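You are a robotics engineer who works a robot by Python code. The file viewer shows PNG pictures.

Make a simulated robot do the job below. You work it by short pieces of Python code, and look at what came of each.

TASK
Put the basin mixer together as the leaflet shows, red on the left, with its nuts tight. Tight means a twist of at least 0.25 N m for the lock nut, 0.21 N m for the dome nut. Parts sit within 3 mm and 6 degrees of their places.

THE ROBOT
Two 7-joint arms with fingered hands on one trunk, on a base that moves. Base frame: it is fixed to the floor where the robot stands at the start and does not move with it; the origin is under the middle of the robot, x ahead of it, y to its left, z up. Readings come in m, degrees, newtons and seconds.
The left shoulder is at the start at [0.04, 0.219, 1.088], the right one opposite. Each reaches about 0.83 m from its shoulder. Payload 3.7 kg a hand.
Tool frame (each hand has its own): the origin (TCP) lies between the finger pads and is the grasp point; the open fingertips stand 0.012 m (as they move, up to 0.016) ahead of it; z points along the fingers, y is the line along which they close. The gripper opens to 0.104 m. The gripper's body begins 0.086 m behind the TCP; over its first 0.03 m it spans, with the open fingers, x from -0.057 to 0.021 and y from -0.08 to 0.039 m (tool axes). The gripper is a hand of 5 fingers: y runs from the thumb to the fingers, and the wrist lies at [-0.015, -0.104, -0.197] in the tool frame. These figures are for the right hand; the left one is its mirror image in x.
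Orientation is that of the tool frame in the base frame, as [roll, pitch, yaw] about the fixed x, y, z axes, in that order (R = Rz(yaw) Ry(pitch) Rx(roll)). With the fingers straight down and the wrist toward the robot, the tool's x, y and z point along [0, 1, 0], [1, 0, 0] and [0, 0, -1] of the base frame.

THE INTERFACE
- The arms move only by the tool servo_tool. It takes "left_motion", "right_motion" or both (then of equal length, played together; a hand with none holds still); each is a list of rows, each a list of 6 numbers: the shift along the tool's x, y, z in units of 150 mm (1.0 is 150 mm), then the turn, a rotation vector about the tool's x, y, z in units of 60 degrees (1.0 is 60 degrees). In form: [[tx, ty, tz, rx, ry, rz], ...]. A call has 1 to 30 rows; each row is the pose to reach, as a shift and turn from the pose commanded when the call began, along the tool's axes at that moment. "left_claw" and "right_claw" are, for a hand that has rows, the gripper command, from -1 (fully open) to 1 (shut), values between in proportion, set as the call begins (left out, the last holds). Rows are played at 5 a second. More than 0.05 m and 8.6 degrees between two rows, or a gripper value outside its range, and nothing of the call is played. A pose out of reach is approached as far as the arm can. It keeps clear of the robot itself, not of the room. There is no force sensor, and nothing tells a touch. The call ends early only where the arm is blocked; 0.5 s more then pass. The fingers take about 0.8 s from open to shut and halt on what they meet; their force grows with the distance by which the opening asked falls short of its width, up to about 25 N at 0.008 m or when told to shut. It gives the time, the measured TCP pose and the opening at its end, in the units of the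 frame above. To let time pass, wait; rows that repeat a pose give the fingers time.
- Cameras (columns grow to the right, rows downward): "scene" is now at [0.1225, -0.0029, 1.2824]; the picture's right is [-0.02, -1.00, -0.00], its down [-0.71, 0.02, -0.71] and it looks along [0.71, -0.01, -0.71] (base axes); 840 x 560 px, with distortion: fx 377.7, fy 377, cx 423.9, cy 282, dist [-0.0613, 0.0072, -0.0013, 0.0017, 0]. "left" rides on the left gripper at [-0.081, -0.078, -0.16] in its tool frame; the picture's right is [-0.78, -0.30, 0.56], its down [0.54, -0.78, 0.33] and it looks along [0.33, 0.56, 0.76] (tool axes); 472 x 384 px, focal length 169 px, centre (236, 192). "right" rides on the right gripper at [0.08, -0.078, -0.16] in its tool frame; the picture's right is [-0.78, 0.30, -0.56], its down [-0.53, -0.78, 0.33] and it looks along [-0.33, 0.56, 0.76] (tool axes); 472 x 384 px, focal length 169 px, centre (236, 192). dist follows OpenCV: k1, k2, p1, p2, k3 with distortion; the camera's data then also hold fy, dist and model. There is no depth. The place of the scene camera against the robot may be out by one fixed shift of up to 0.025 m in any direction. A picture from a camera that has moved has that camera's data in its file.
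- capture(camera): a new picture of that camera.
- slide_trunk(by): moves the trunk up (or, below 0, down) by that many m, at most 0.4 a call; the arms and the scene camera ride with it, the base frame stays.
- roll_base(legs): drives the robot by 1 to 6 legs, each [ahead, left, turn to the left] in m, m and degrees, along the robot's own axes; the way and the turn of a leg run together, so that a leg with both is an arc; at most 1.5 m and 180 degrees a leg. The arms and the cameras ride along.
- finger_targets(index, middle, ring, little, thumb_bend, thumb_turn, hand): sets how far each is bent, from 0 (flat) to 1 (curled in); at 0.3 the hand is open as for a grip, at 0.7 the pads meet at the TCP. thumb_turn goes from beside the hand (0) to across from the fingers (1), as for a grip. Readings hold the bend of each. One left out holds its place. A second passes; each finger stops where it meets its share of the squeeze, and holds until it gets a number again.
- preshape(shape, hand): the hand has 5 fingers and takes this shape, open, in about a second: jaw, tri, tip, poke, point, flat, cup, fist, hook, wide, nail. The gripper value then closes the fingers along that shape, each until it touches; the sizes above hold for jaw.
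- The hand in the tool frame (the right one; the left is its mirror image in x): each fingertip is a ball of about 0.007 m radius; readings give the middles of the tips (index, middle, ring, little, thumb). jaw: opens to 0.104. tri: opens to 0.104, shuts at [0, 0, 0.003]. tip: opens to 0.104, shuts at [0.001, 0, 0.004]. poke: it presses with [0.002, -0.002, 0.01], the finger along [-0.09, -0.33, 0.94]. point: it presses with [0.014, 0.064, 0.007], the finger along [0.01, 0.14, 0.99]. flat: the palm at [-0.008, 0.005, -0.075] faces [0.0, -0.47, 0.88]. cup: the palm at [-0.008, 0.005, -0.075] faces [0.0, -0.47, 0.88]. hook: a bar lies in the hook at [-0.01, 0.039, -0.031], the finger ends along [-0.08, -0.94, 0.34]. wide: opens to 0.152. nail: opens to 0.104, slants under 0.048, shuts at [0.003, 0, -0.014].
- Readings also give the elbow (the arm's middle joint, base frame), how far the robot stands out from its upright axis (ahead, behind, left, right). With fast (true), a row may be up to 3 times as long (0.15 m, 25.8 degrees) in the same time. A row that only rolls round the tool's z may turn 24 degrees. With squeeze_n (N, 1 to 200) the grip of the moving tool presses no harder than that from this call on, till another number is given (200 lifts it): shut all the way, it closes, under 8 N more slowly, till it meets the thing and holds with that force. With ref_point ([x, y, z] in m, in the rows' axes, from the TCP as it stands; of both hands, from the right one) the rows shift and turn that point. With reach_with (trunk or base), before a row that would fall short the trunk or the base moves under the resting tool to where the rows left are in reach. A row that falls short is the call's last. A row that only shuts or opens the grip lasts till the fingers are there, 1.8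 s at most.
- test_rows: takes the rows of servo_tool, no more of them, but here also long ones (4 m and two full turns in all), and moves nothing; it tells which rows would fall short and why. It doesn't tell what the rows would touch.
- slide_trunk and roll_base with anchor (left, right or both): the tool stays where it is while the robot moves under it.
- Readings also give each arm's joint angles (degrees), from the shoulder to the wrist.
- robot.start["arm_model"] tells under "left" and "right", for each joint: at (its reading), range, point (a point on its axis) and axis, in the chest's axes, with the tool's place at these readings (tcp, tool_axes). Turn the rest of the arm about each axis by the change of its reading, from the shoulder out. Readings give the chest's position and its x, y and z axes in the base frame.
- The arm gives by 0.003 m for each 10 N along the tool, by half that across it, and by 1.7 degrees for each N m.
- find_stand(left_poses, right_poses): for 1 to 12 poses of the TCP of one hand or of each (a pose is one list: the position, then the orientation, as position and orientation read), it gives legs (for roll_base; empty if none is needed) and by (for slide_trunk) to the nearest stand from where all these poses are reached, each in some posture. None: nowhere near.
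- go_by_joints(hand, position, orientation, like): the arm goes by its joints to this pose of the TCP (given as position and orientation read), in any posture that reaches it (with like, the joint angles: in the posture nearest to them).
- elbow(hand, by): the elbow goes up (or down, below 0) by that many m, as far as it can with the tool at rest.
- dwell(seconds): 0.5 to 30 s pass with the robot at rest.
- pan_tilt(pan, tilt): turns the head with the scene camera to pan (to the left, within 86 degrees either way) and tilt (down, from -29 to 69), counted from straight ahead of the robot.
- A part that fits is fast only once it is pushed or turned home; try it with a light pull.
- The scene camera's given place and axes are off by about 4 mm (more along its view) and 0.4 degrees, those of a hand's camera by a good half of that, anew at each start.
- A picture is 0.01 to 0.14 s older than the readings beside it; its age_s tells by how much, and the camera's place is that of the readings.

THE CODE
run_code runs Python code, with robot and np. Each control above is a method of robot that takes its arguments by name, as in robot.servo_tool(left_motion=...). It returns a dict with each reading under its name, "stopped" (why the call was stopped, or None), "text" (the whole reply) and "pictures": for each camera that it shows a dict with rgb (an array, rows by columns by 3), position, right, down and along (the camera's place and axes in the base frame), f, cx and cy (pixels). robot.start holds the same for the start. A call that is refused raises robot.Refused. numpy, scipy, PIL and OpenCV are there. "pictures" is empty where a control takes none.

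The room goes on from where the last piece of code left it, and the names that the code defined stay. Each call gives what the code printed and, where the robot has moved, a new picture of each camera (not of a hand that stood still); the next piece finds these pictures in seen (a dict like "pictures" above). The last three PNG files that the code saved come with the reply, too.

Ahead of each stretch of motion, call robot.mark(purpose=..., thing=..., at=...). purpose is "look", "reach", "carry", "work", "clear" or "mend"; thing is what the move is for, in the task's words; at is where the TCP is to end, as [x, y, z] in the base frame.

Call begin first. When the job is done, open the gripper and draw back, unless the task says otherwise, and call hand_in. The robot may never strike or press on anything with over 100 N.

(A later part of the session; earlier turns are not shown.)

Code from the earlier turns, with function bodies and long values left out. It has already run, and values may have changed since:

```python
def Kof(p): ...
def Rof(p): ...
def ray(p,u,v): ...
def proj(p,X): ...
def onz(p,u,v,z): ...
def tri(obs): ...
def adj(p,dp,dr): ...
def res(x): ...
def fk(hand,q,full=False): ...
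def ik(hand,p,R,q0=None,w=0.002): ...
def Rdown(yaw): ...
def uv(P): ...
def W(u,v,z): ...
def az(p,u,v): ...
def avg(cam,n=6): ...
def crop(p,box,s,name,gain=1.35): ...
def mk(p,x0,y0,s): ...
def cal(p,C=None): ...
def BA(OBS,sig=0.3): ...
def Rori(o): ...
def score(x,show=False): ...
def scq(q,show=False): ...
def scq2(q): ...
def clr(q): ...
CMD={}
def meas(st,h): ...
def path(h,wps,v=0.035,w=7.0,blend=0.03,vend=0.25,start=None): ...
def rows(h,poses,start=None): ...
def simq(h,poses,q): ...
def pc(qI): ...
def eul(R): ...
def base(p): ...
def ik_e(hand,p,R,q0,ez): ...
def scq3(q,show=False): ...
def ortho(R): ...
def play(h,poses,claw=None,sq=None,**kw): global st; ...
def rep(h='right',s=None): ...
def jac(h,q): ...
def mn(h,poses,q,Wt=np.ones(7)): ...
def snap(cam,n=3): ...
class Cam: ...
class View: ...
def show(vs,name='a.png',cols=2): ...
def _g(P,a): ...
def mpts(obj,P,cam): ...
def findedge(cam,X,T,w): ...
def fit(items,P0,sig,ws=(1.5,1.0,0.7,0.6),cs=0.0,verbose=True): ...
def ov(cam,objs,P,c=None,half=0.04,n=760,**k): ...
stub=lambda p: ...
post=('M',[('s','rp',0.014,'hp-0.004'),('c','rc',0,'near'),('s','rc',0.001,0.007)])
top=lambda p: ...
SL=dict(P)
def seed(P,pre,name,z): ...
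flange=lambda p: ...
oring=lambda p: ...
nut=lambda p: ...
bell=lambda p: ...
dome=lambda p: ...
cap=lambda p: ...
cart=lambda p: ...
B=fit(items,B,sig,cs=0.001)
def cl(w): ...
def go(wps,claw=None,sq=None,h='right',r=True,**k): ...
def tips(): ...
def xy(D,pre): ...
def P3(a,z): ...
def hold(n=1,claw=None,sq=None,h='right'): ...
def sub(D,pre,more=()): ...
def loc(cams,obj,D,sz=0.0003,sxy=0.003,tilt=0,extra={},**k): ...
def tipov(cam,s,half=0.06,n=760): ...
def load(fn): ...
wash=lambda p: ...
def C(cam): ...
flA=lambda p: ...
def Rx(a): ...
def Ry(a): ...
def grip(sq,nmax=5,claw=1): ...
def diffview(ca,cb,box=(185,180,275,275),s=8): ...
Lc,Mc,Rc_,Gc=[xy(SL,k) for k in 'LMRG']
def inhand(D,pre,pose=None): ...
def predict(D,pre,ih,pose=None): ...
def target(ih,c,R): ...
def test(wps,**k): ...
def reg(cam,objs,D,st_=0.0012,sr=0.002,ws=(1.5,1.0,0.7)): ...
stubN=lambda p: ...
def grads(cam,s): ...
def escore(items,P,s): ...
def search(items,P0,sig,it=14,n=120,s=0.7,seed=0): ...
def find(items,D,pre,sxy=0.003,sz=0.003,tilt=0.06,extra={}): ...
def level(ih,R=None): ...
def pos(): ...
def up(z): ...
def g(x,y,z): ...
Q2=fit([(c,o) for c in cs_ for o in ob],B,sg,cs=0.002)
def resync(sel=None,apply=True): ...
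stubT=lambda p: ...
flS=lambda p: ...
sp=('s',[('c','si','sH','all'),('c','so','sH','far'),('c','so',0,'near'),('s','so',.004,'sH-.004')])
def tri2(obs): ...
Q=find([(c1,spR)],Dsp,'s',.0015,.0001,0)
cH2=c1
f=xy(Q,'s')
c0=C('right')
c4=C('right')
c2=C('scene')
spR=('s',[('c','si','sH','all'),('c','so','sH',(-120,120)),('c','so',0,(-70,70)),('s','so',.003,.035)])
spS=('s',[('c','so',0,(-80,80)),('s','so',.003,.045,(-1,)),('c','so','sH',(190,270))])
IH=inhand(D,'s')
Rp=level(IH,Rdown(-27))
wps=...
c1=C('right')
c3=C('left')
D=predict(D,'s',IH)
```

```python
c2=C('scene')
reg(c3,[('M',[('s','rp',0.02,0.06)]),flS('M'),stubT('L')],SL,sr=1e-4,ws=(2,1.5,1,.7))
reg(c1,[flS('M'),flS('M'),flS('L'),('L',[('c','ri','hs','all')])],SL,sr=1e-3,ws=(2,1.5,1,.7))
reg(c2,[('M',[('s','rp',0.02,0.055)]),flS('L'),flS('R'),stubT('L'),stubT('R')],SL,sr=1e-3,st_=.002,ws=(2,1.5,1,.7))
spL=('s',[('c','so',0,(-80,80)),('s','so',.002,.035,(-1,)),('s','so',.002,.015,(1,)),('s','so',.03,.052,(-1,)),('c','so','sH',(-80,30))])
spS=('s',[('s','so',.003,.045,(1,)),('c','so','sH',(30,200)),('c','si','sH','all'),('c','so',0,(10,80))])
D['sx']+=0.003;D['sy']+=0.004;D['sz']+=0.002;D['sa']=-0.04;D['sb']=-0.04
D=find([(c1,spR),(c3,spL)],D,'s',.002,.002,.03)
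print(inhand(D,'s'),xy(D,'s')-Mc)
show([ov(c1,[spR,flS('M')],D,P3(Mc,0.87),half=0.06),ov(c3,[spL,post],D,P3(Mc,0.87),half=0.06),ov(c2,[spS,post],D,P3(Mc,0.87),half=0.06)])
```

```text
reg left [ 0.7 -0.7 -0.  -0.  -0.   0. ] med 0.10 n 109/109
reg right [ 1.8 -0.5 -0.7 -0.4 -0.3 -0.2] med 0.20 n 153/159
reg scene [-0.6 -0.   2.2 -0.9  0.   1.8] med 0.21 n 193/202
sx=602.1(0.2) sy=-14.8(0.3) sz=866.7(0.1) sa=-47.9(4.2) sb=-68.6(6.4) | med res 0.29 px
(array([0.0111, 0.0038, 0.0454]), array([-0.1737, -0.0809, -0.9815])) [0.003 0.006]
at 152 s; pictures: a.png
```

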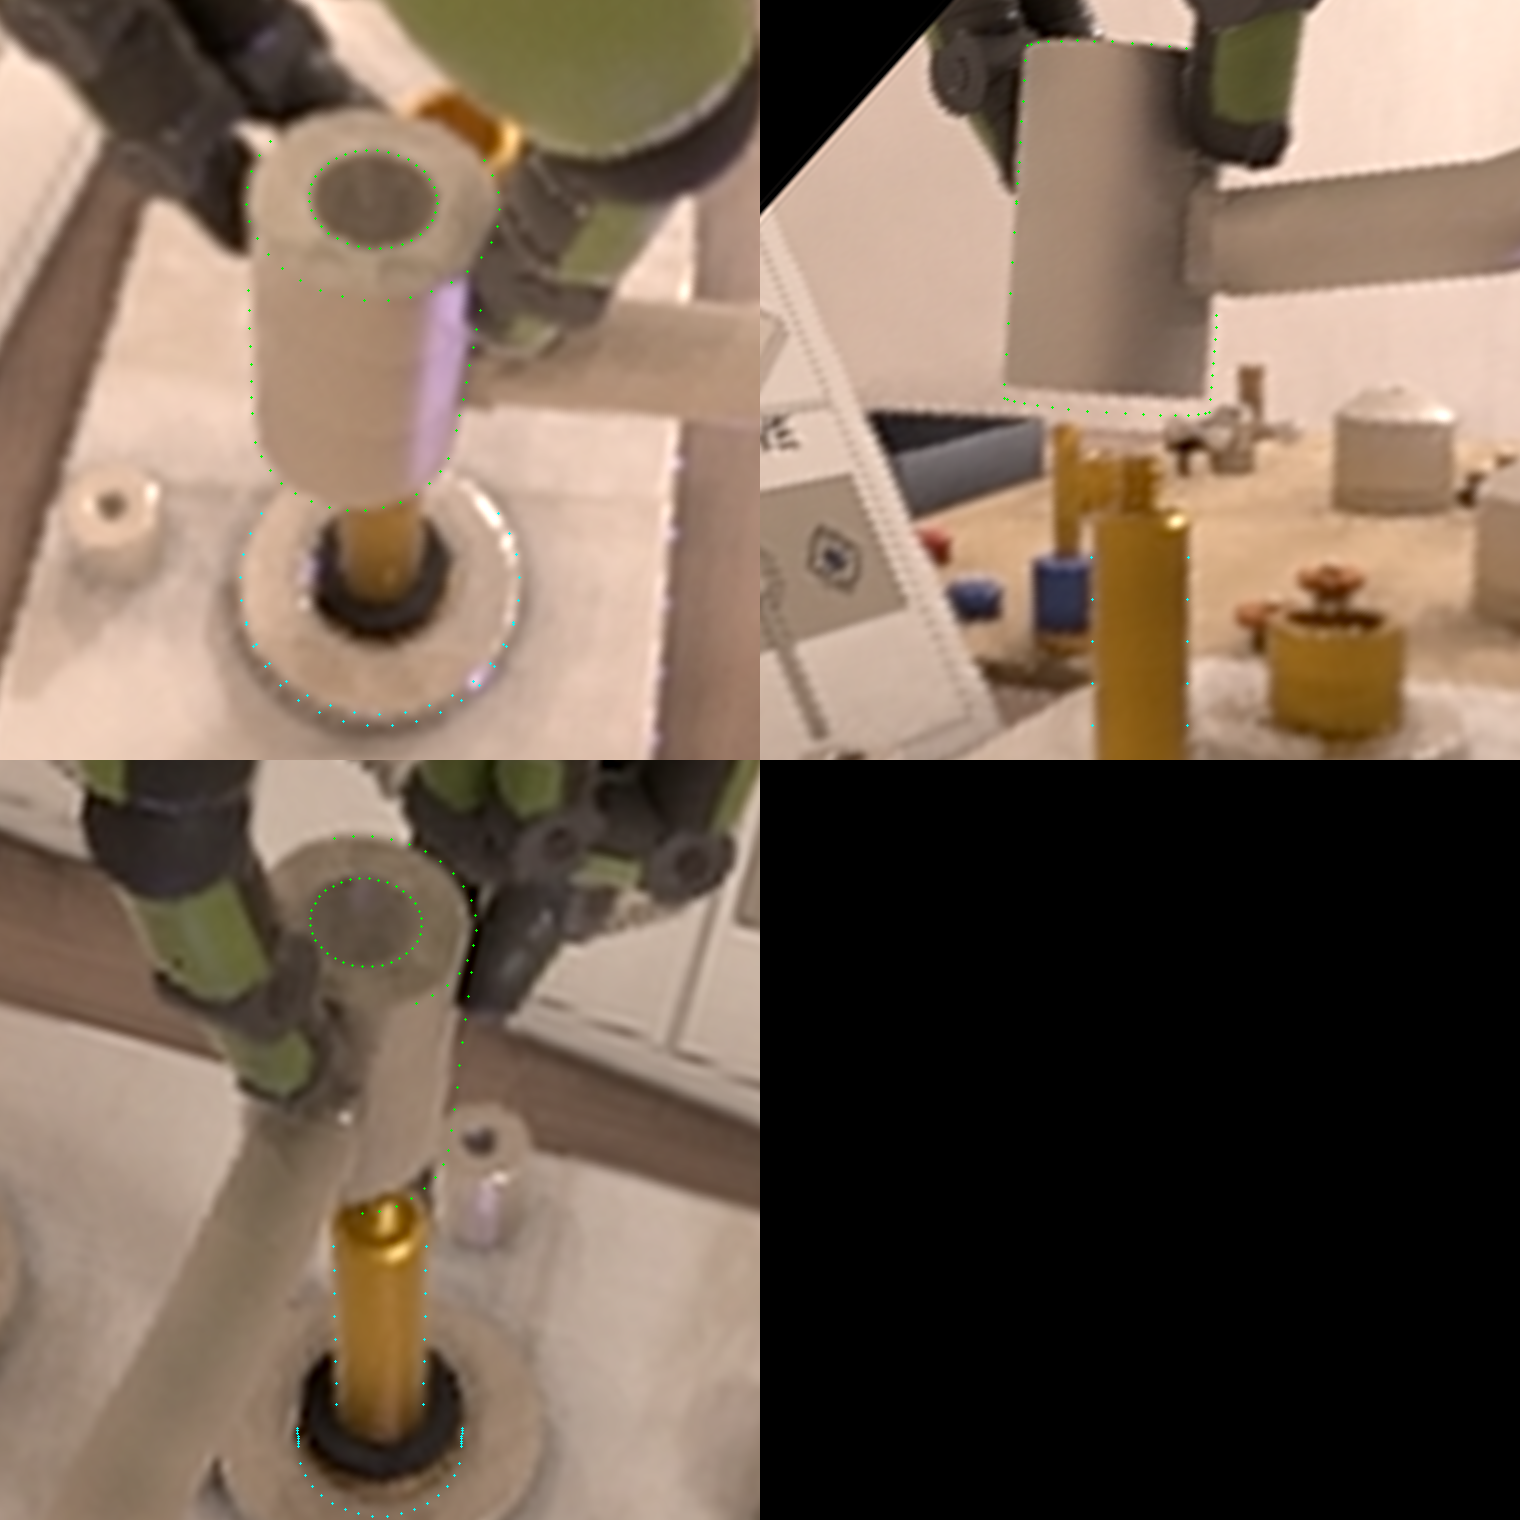

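```python
D['sz']+=0.002; D['sH']=0.052
it=[(c1,spR),(c3,spL),(c2,spS)]
sg=dict(sx=.001,sy=.001,sz=.001,sa=.02,sb=.02,sH=.001,so=.0003,si=.0003)
D=fit(it,search(it,D,sg),sg,ws=(.8,.6,.6))
print(inhand(D,'s'),xy(D,'s')-Mc)
show([ov(c1,[spR,flS('M')],D,P3(Mc,0.87),half=0.06),ov(c3,[spL,post],D,P3(Mc,0.87),half=0.06),ov(c2,[spS,post],D,P3(Mc,0.87),half=0.06),View(c2,(0.53,-0.02,0.89),0.1,top=True)])
```

```text
sx=601.9(0.1) sy=-13.6(0.2) sz=869.1(0.1) sa=-45.7(3.6) sb=-84.6(3.9) sH=52.0(0.2) so=15.7(0.1) si=7.9(0.1) | med res 0.19 px
(array([0.0118, 0.0028, 0.043 ]), array([-0.1866, -0.0716, -0.9798])) [0.0028 0.0073]
at 152 s; pictures: a.png
```

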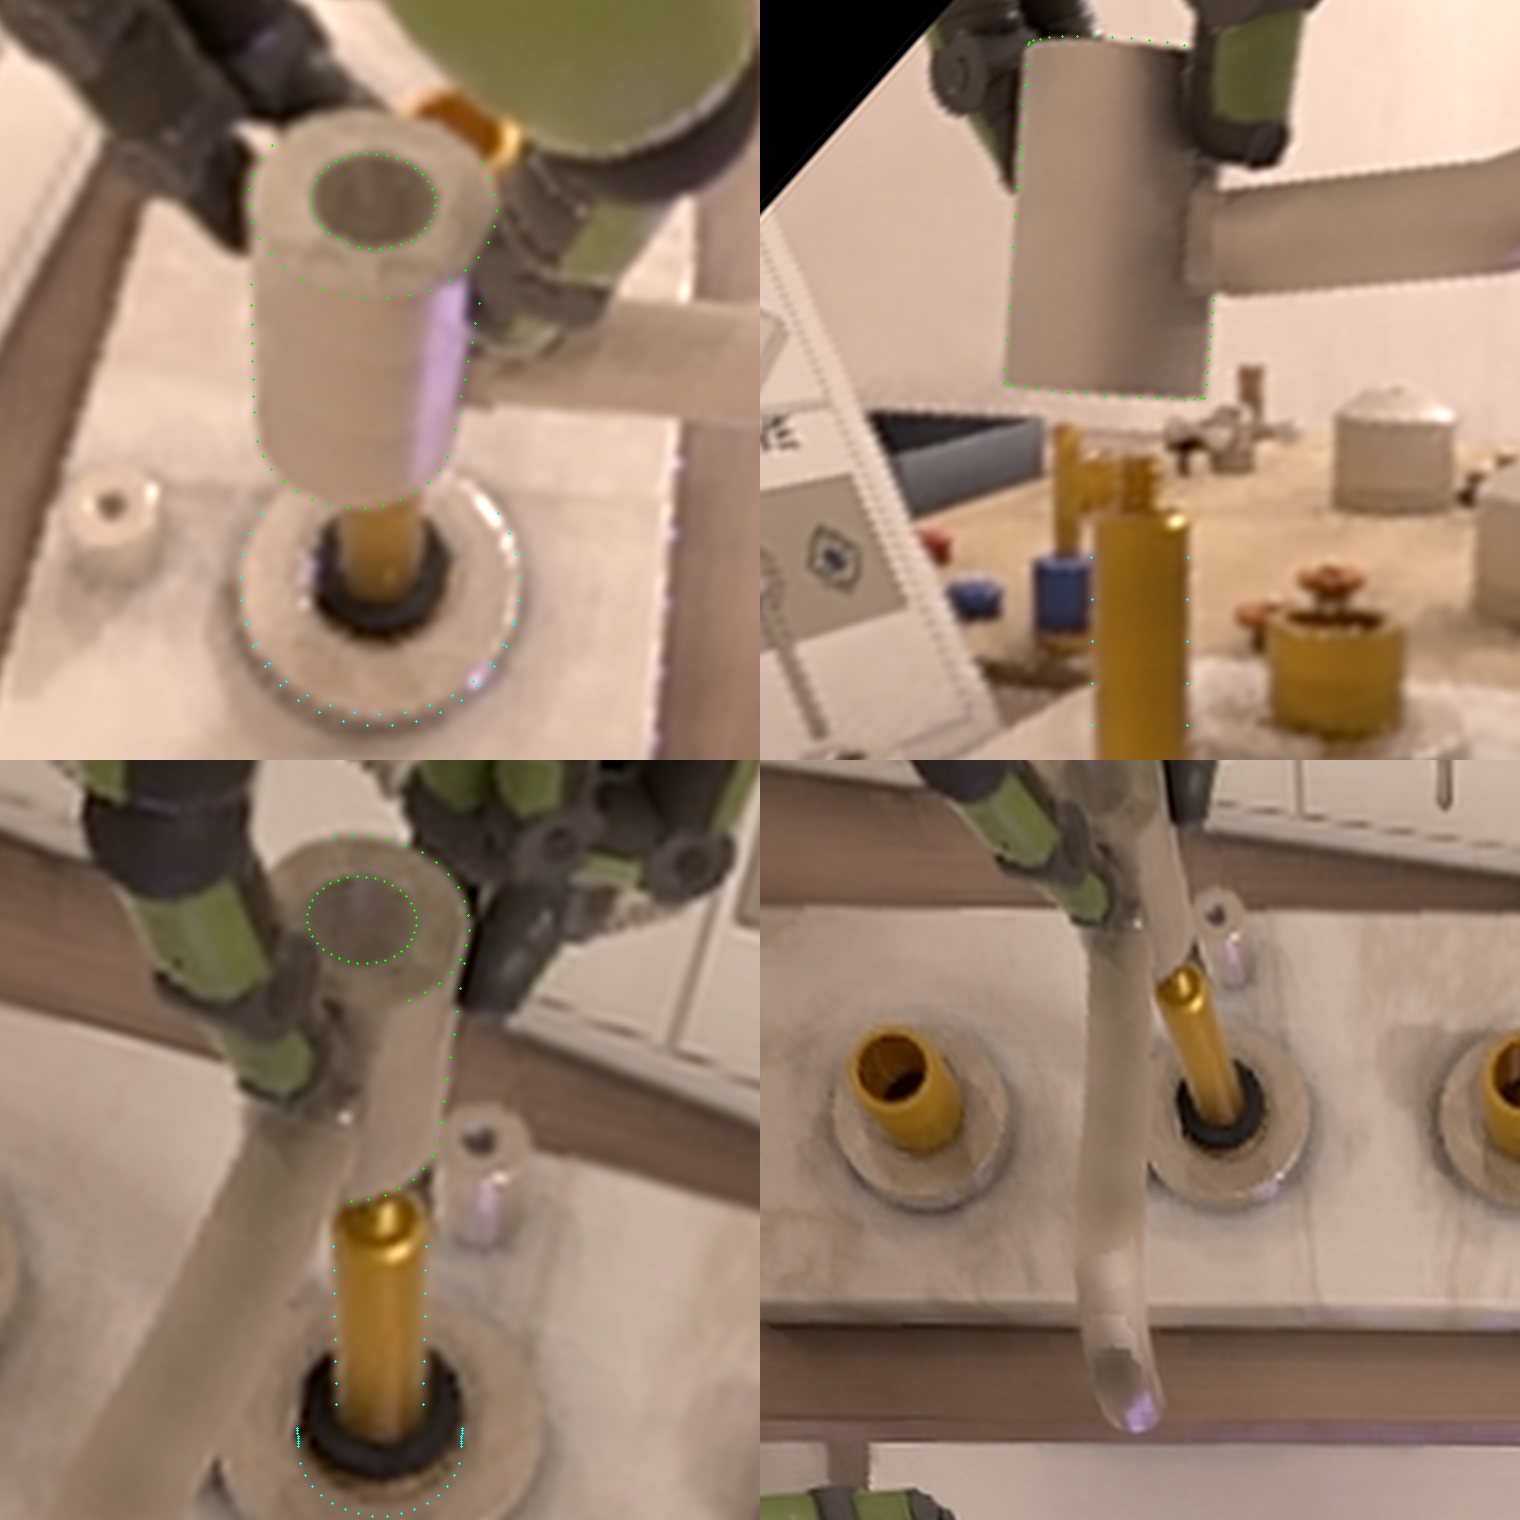

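```python
B.update({k:D[k] for k in ('so','si','sH')})
IH=inhand(D,'s'); Rp=level(IH)
go([(*target(IH,P3(Mc,0.863),Rp),0.006),(*target(IH,P3(Mc,0.852),Rp),0.005)],w=3)
def three():
    global c1,c2,c3
    c1=C('right'); c3=C('left'); c2=C('scene')
three(); D=predict(D,'s',IH)
reg(c3,[('M',[('s','rp',0.02,0.06)]),flS('M'),stubT('L')],SL,sr=1e-4,ws=(2,1.5,1,.7))
reg(c1,[flS('M'),flS('M'),flS('L'),('L',[('c','ri','hs','all')])],SL,sr=1e-3,ws=(2,1.5,1,.7))
reg(c2,[('M',[('s','rp',0.02,0.045)]),flS('L'),flS('R'),stubT('L'),stubT('R')],SL,sr=1e-3,st_=.002,ws=(2,1.5,1,.7))
D=find([(c1,spR),(c3,spL),(c2,spS)],D,'s',.0015,.001,.025)
print(inhand(D,'s'),xy(D,'s')-Mc)
show([ov(c1,[spR,flS('M')],D,P3(Mc,0.86),half=0.06),ov(c3,[spL,post],D,P3(Mc,0.86),half=0.06),ov(c2,[spS,post],D,P3(Mc,0.86),half=0.06)])
```

```text
right t 153.6 at [ 0.5973 -0.0245  0.8963] err mm [-0.5 -0.4 -0.2] rot [ 0.1  -0.14  0.31] w 0.0177 elb [ 0.538 -0.257  1.145] q [102, -14, -98, 84, -100, 106, -62]
reg left [ 0.7 -0.6  0.  -0.  -0.   0. ] med 0.11 n 108/109
reg right [ 2.2  1.  -0.9 -0.3 -0.3 -0.6] med 0.20 n 151/159
reg scene [-0.5  0.1  1.9 -1.   0.   1.8] med 0.21 n 189/202
sx=600.3(0.2) sy=-17.9(0.2) sz=851.6(0.1) sa=-8.9(4.1) sb=-49.0(4.3) | med res 0.20 px
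(array([0.015 , 0.0026, 0.0428]), array([-0.2333, -0.0568, -0.9708])) [0.0012 0.0029]
at 154 s; pictures: scene, right, a.png
```

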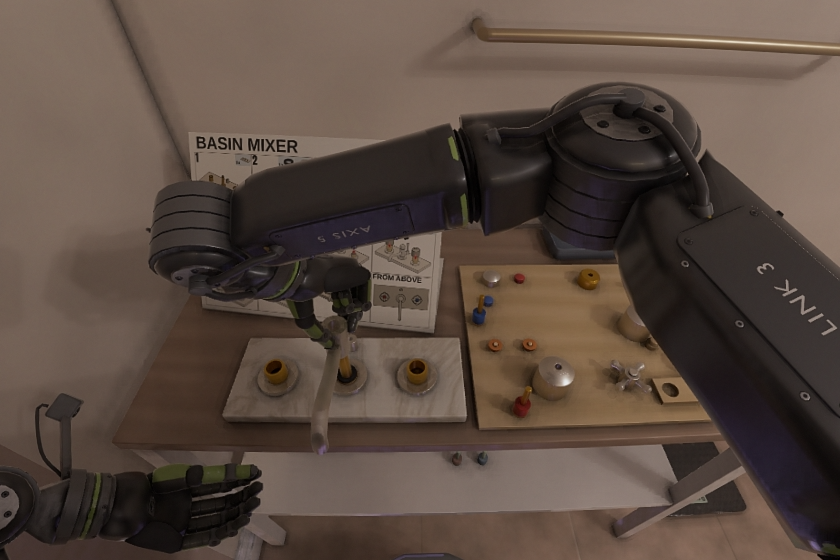

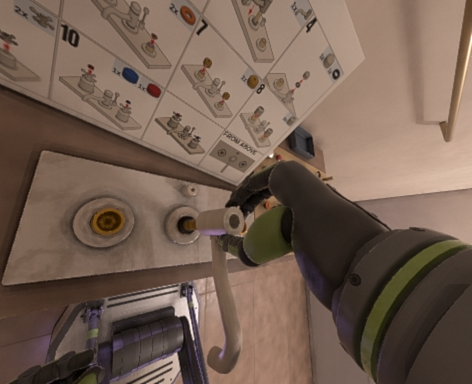

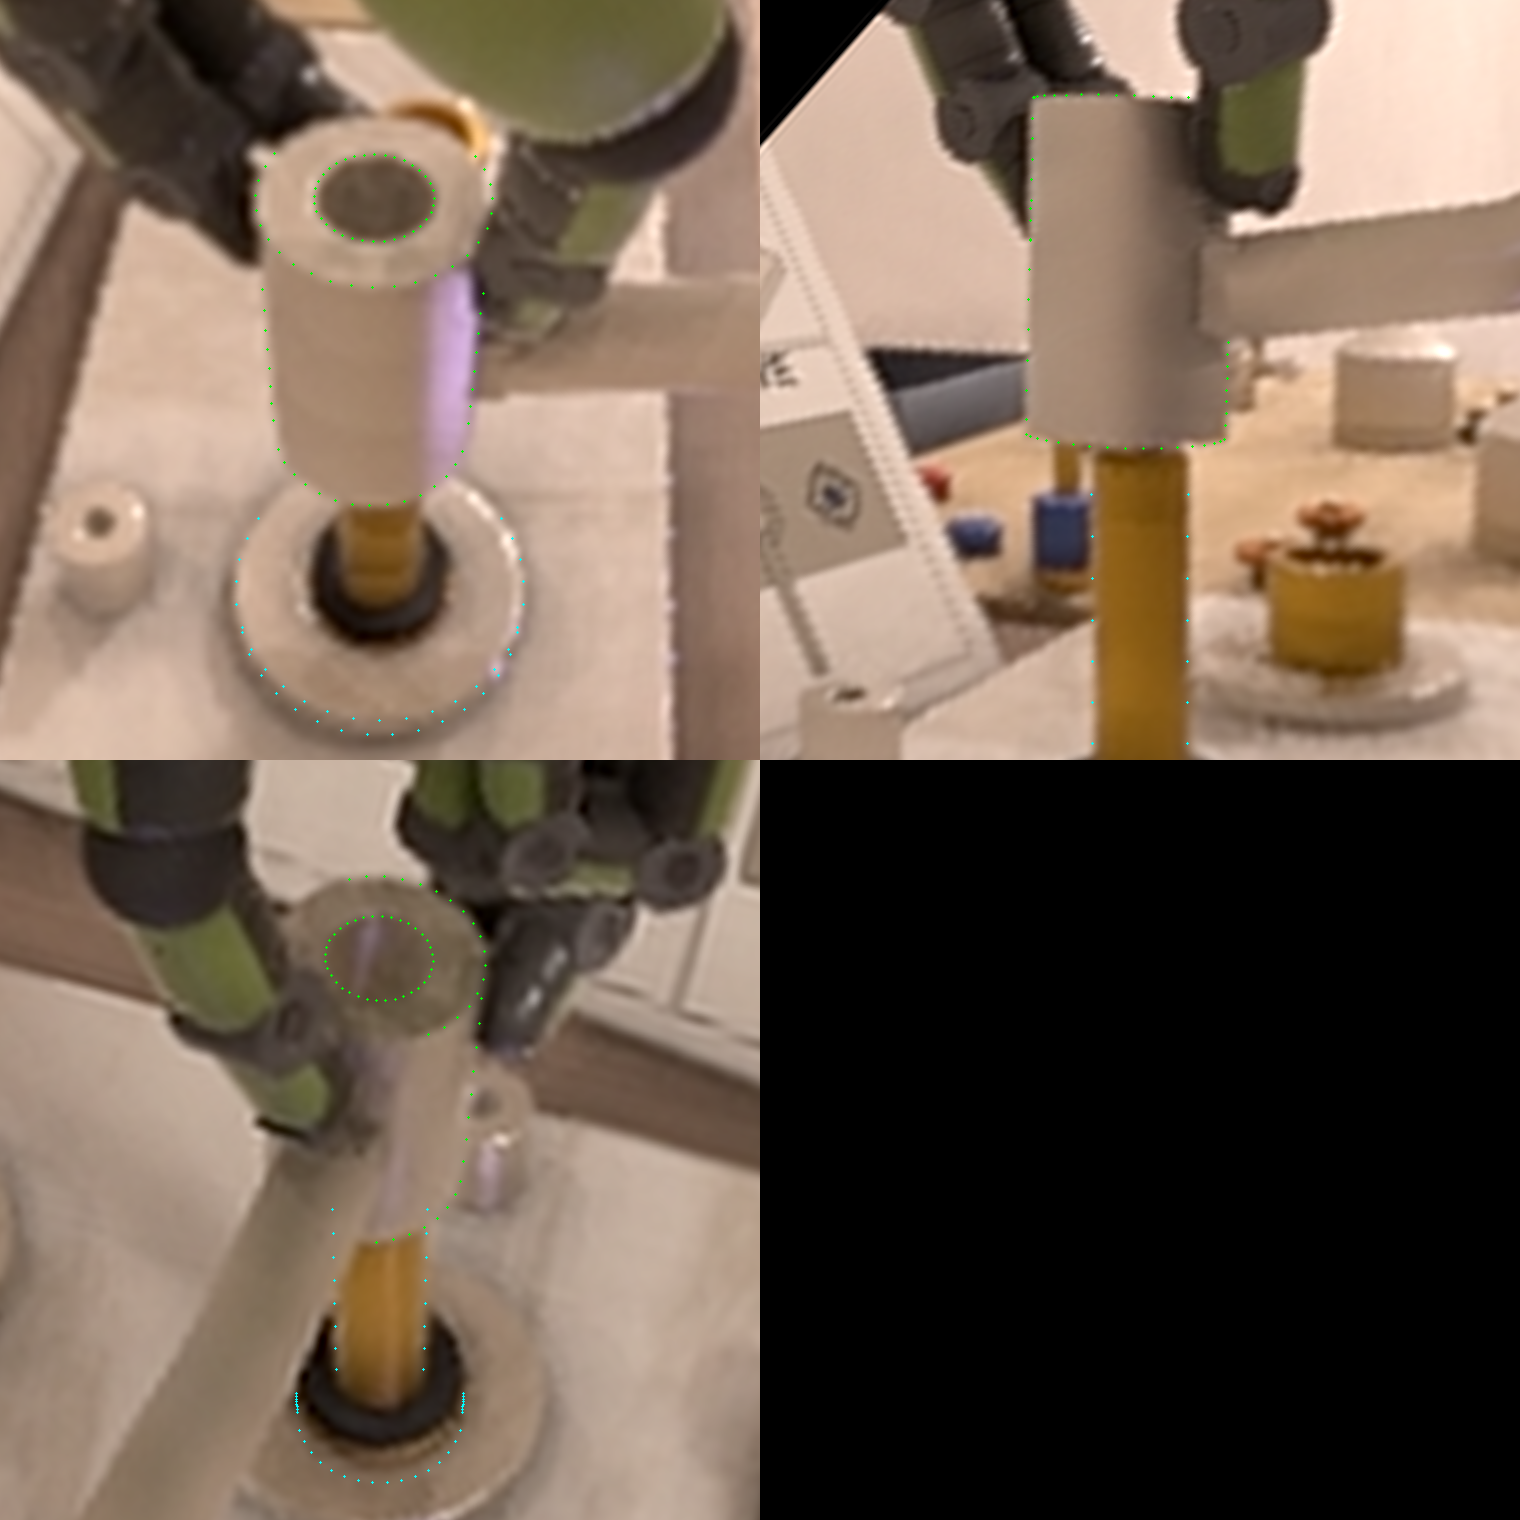

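```python
IH=inhand(D,'s'); Rp=CMD['right'][1]
t0=Mc-[0.0003,0.0006]
ps=[target(IH,P3(t0,0.8505),Rp),target(IH,P3(t0,0.8485),Rp),target(IH,P3(t0,0.846),Rp),target(IH,P3(t0,0.843),Rp),target(IH,P3(t0+[0.0002,0.0006],0.840),Rp)]
play('right',ps); rep()
three(); D=predict(D,'s',IH)
reg(c3,[('M',[('s','rp',0.02,0.05)]),flS('M'),stubT('L')],SL,sr=1e-4,ws=(2,1.5,1,.7))
reg(c1,[flS('M'),flS('M'),flS('L'),('L',[('c','ri','hs','all')])],SL,sr=1e-3,ws=(2,1.5,1,.7))
reg(c2,[flS('L'),flS('R'),stubT('L'),stubT('R')],SL,sr=1e-3,st_=.002,ws=(2,1.5,1,.7))
D=find([(c1,spR),(c3,spL),(c2,spS)],D,'s',.0015,.003,.025)
print(inhand(D,'s'),xy(D,'s')-Mc)
show([ov(c3,[spL,post],D,P3(Mc,0.85),half=0.06),ov(c2,[spS,post],D,P3(Mc,0.85),half=0.06)])
```

```text
right t 154.9 at [ 0.5963 -0.0267  0.8856] err mm [-0.1  0.3  0.7] rot [ 0.19 -0.18  0.31] w 0.018 elb [ 0.538 -0.258  1.138] q [101, -14, -100, 84, -101, 105, -61]
reg left [ 0.7 -0.7  0.  -0.   0.   0. ] med 0.10 n 107/109
reg right [ 0.9  1.1 -0.5 -0.3 -0.  -0.5] med 0.20 n 149/159
reg scene [-0.6  0.   2.1 -1.1 -0.   1.9] med 0.21 n 178/186
sx=598.8(0.2) sy=-20.7(0.2) sz=840.4(0.1) sa=-9.1(3.8) sb=-46.3(4.1) | med res 0.20 px
(array([0.0149, 0.0024, 0.0424]), array([-0.231 , -0.0582, -0.9712])) [-0.0003  0.0001]
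at 155 s; pictures: scene, right, a.png
```

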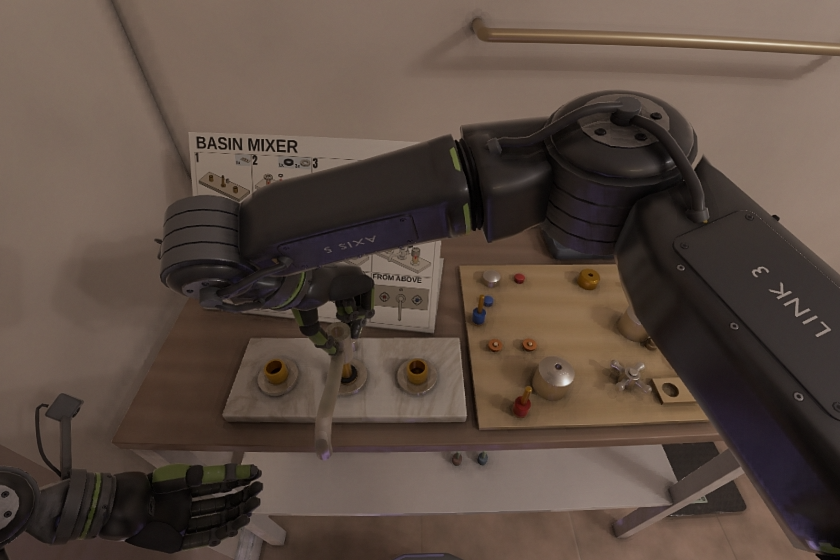

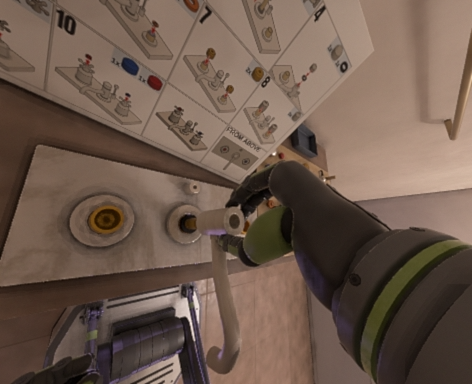

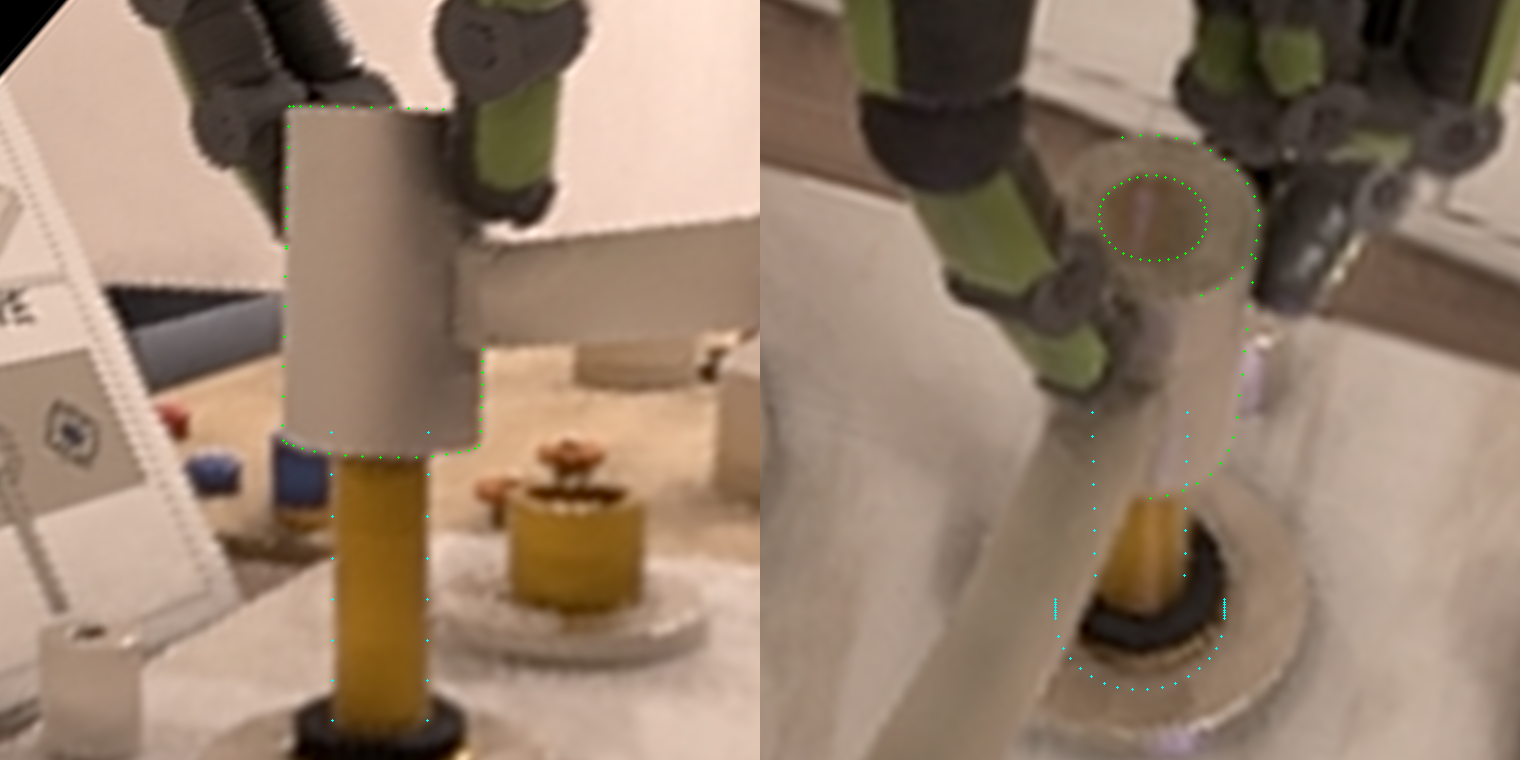

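```python
IH=inhand(D,'s'); Rp=level(IH)
go([(*target(IH,P3(Mc,0.834),Rp),0.003),(*target(IH,P3(Mc,0.802),Rp),0.008),(*target(IH,P3(Mc,0.7935),Rp),0.004)],w=1.5)
three(); D=predict(D,'s',IH)
reg(c3,[flS('M'),stubT('L'),flS('L')],SL,sr=1e-4,ws=(2,1.5,1,.7))
reg(c2,[flS('L'),flS('R'),stubT('L'),stubT('R')],SL,sr=1e-3,st_=.002,ws=(2,1.5,1,.7))
def azline(v,z,a0=179.6):
    for a,col in ((a0,(0,255,0)),(a0-6,(255,0,0)),(a0+6,(255,0,0))):
        d=np.array([np.cos(np.radians(a)),np.sin(np.radians(a))]); v.dots([P3(Mc+d*r_,z) for r_ in np.arange(0,0.15,0.004)],col,1)
    return v
show([ov(c3,[spL],D,P3(Mc,0.82),half=0.06),azline(View(c2,(0.53,-0.02,0.821),0.1,top=True),0.821),View(c3,(0.53,-0.02,0.82),0.1),azline(View(c1,(0.53,-0.02,0.821),0.1,top=True),0.821)])
```

```text
right t 157.2 at [ 0.5968 -0.0256  0.8398] err mm [-0.4 -0.5  1.5] rot [0.13 0.12 0.41] w 0.018 elb [ 0.541 -0.243  1.088] q [91, -16, -100, 80, -110, 109, -63]
reg left [ 0.8 -0.8 -0.1 -0.   0.  -0. ] med 0.20 n 127/134
reg scene [-0.4  0.2  1.8 -0.9 -0.   1.6] med 0.20 n 183/186
at 157 s; pictures: scene, right, a.png
```

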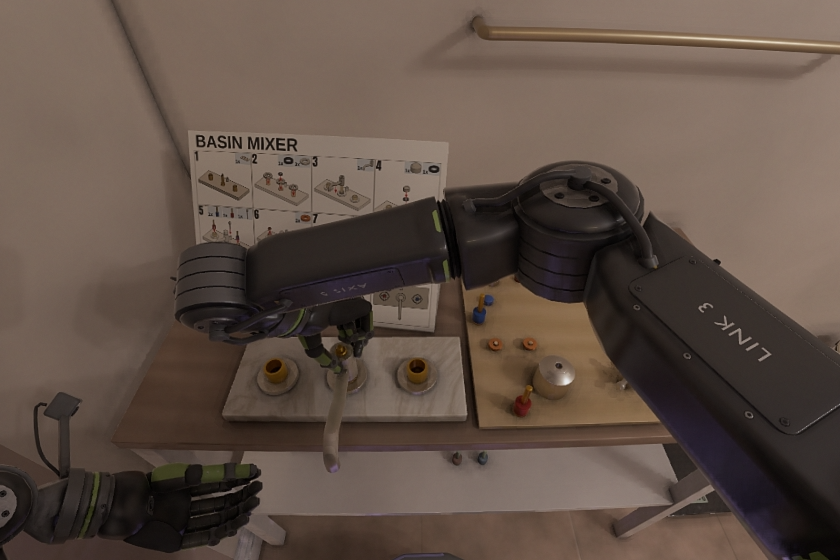

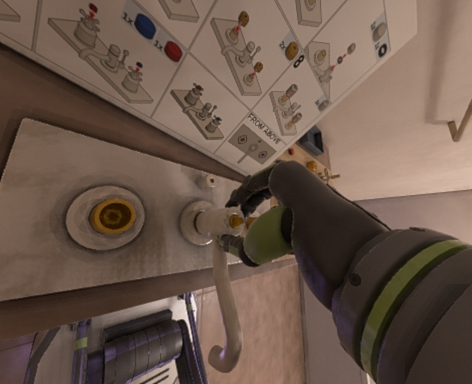

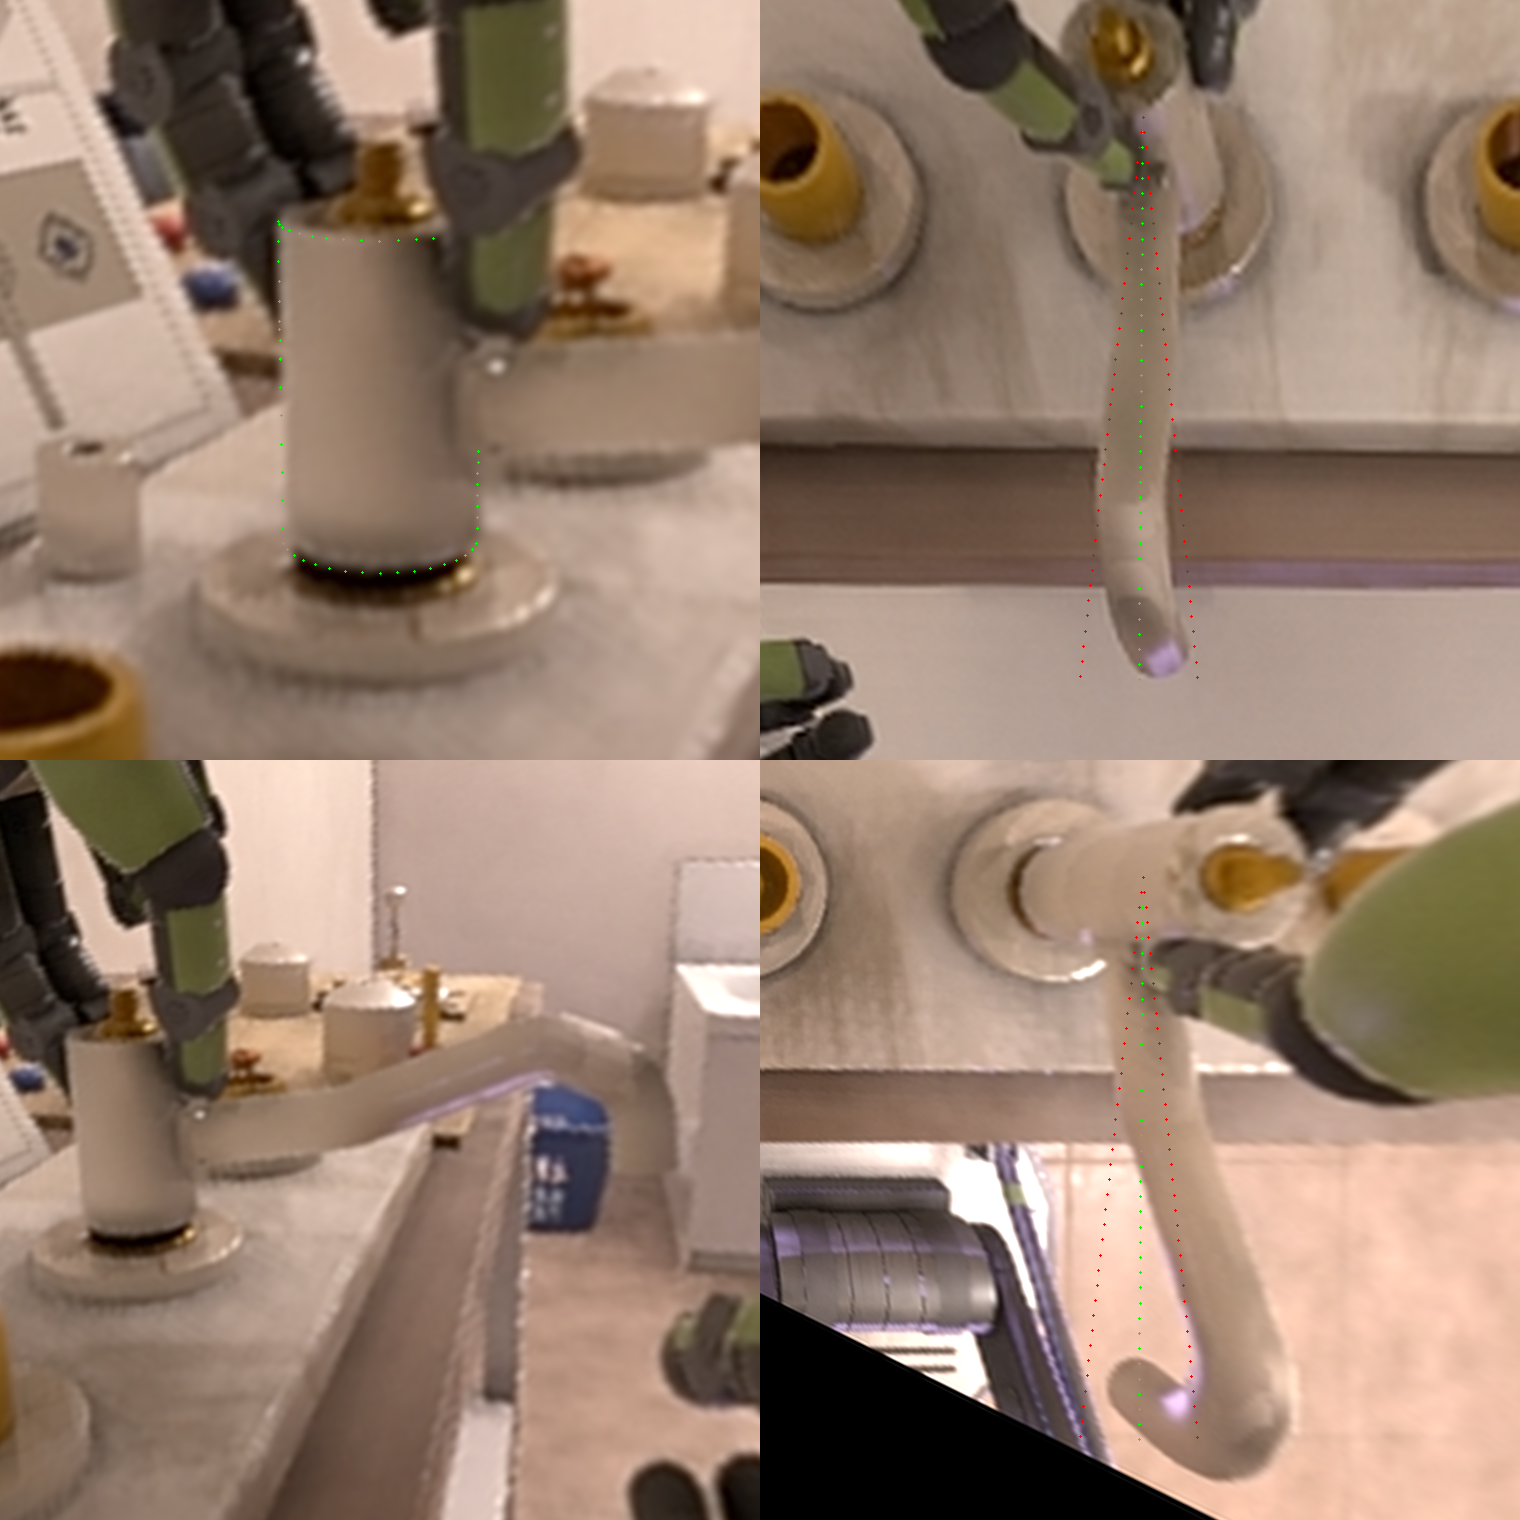

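```python
robot.mark(purpose="clear",thing="spout",at=base(up(0.90)))
hold(2,claw=cl(0.05))
Q=dict(B); Q.update({k:Q2[k] for k in ('o2x','o2y')})
Q=find([(cH2,oring('o2'))],{**Q,'oh':.0083,'o2z':.7645},'o2',.001,.0001,0)
f=xy(Q,'o2'); B['o2x'],B['o2y']=f
for yaw in (5,0,-5,-10):
    print(yaw,end=' '); test([(up(0.89),None),(P3(f,0.88),Rdown(yaw)@Ry(5),0.04),(P3(f,0.76),None)])
print((Rdown(0)@Ry(5))@[-0.04,0,0])
c3=C('left'); c2=C('scene')
show([View(c3,P3(Mc,0.83),0.05),azline(View(c2,(0.53,-0.02,0.821),0.1,top=True),0.821)])
```

```text
right t 158.9 at [ 0.5962 -0.0264  0.8389] err mm [-0.9 -1.3  0.6] rot [0.04 0.17 0.41] w 0.0508 elb [ 0.541 -0.243  1.088] q [91, -16, -100, 80, -109, 109, -63]
o2x=829.8(0.1) o2y=-619.6(0.1) o2z=764.5(0.1) | med res 0.10 px
5 23 right hand would fall short: row 18, 19, 20, 21, 22, 23, 24 (row 18: joint 7 at its end (1 is at the shoulder); short by 0.032 m and 2.0 degrees; another posture of the arm reaches the last pose; with reach_with the robot looks for a place from which the rows are in reach)
0 23 right hand would fall short: row 18, 19, 20, 21, 22, 23, 24 (row 18: joint 7 at its end (1 is at the shoulder); short by 0.01 m and 1.0 degrees; another posture of the arm reaches the last pose; with reach_with the robot looks for a place from which the rows are in reach)
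-5 23 right hand would fall short: row 19, 20, 21, 22, 23, 24 (row 19: joint 7 at its end (1 is at the shoulder); short by 0.01 m and 1.0 degrees; another posture of the arm reaches the last pose; with reach_with the robot looks for a place from which the rows are in reach)
-10 23 every row is in reach
[-0.     -0.0398 -0.0035]
at 159 s; pictures: scene, right, a.png
```

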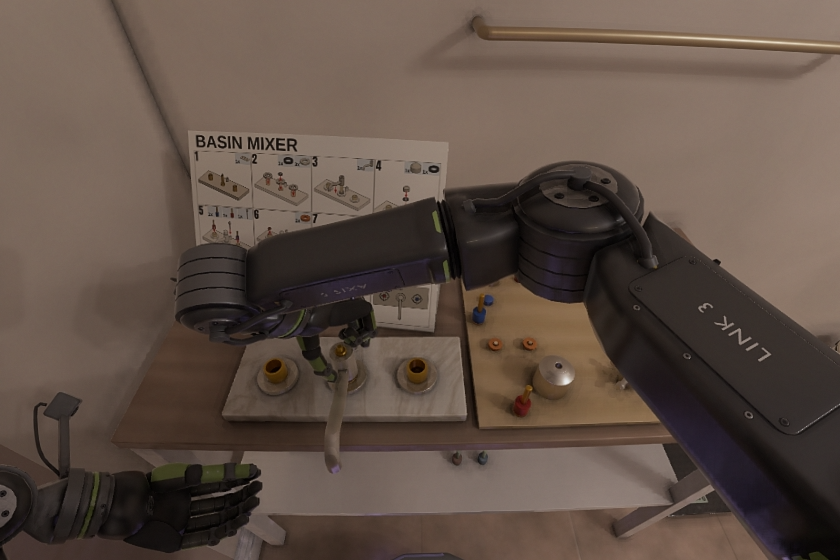

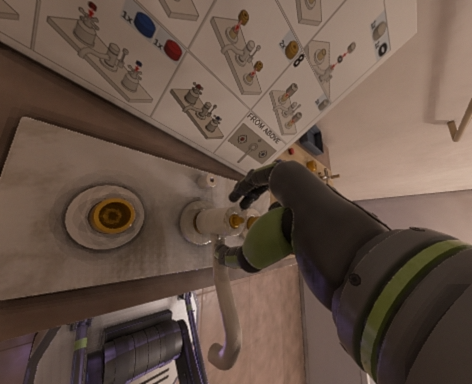

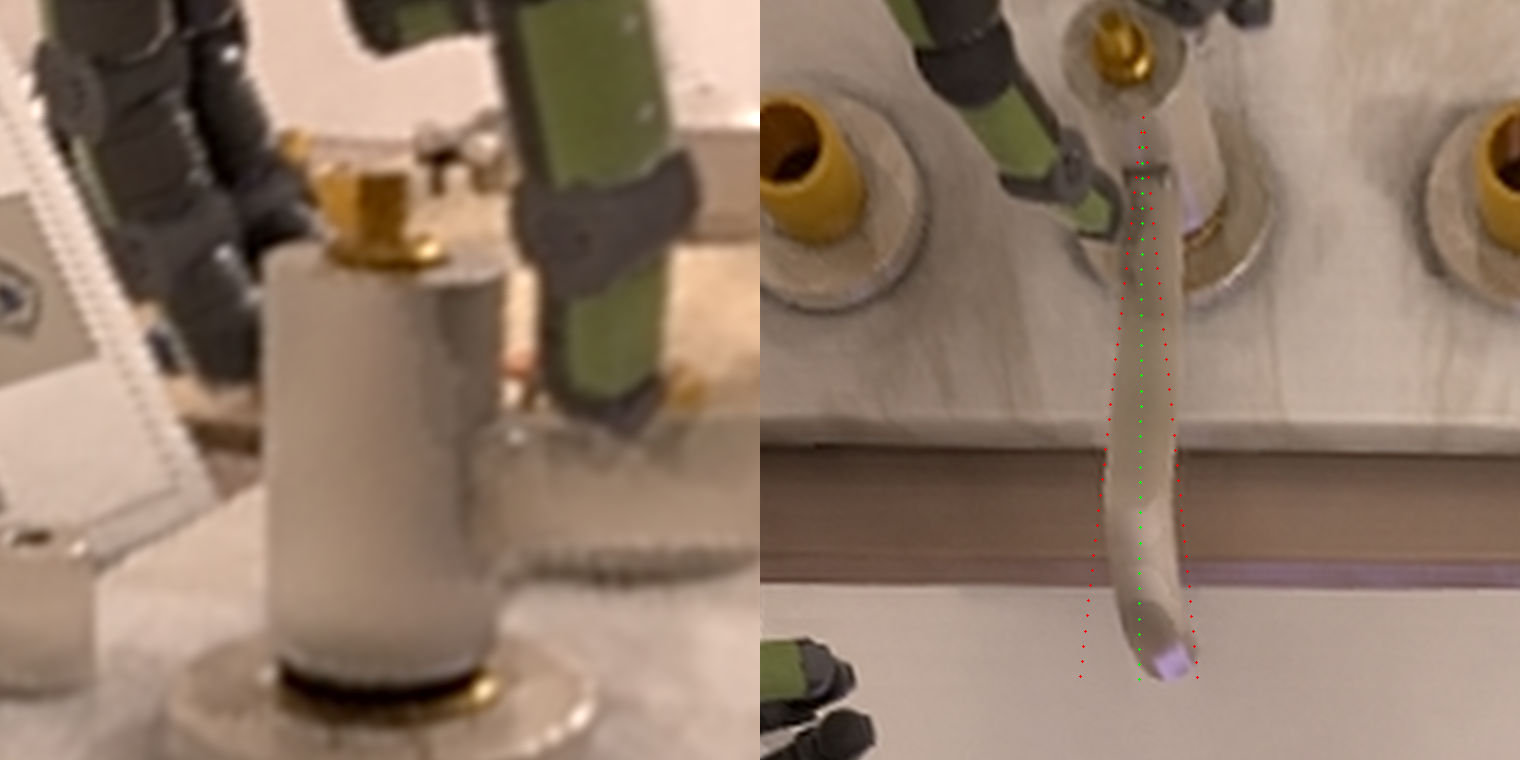

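```python
ok=None
for yaw in (0,-4,-8,-12):
    print(yaw,end=' ')
    if test([(up(0.89),None),(P3(f,0.88),Rdown(yaw)@Ry(-5),0.04),(P3(f,0.76),None)]) and ok is None: ok=yaw
print(ok)
Rg=Rdown(ok-1)@Ry(-5)
robot.mark(purpose="reach",thing="O-ring",at=base(P3(f,0.76)))
go([(up(0.895),None,0.02),((0.62,-0.08,0.91),None,0.03),(P3(f+[-0.02,0.04],0.89),Rg,0.045),(P3(f,0.855),None,0.03)])
st=robot.preshape(shape='nail',hand='right')
go([(P3(f,0.80),None,0.012)],claw=cl(0.038),sq=20); print(tips())
c1=C('right'); c2=C('scene'); c3=C('left')
show([ov(c1,[oring('o2')],Q,half=0.08),View(c2,P3(f,0.80),0.08),View(c3,P3(f,0.80),0.08)])
```

```text
0 23 right hand would fall short: row 19, 20, 21, 22, 23, 24 (row 19: joint 7 at its end (1 is at the shoulder); short by 0.007 m and 0.0 degrees; another posture of the arm reaches the last pose; with reach_with the robot looks for a place from which the rows are in reach)
-4 23 every row is in reach
-8 23 every row is in reach
-12 23 every row is in reach
-4
right t 163.7 at [ 0.831  -0.6212  0.855 ] err mm [ 1.2 -1.6  0. ] rot [-0.  -0.  -0.2] w 0.0508 elb [ 0.437 -0.605  1.091] q [92, 56, -101, 60, -97, 47, -167]
right t 167.2 at [ 0.8317 -0.6201  0.8023] err mm [ 1.9 -0.5  2.3] rot [-0.02 -0.2   0.02] w 0.0385 elb [ 0.443 -0.601  1.077] q [89, 54, -107, 58, -95, 39, -166]
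[[ 0.0004  0.0257 -0.0136]
 [-0.009  -0.0042 -0.0468]
 [-0.0253 -0.0064 -0.0549]
 [-0.036  -0.0072 -0.0622]
 [ 0.0008 -0.0269 -0.0144]]
at 167 s; pictures: scene, right, a.png
```

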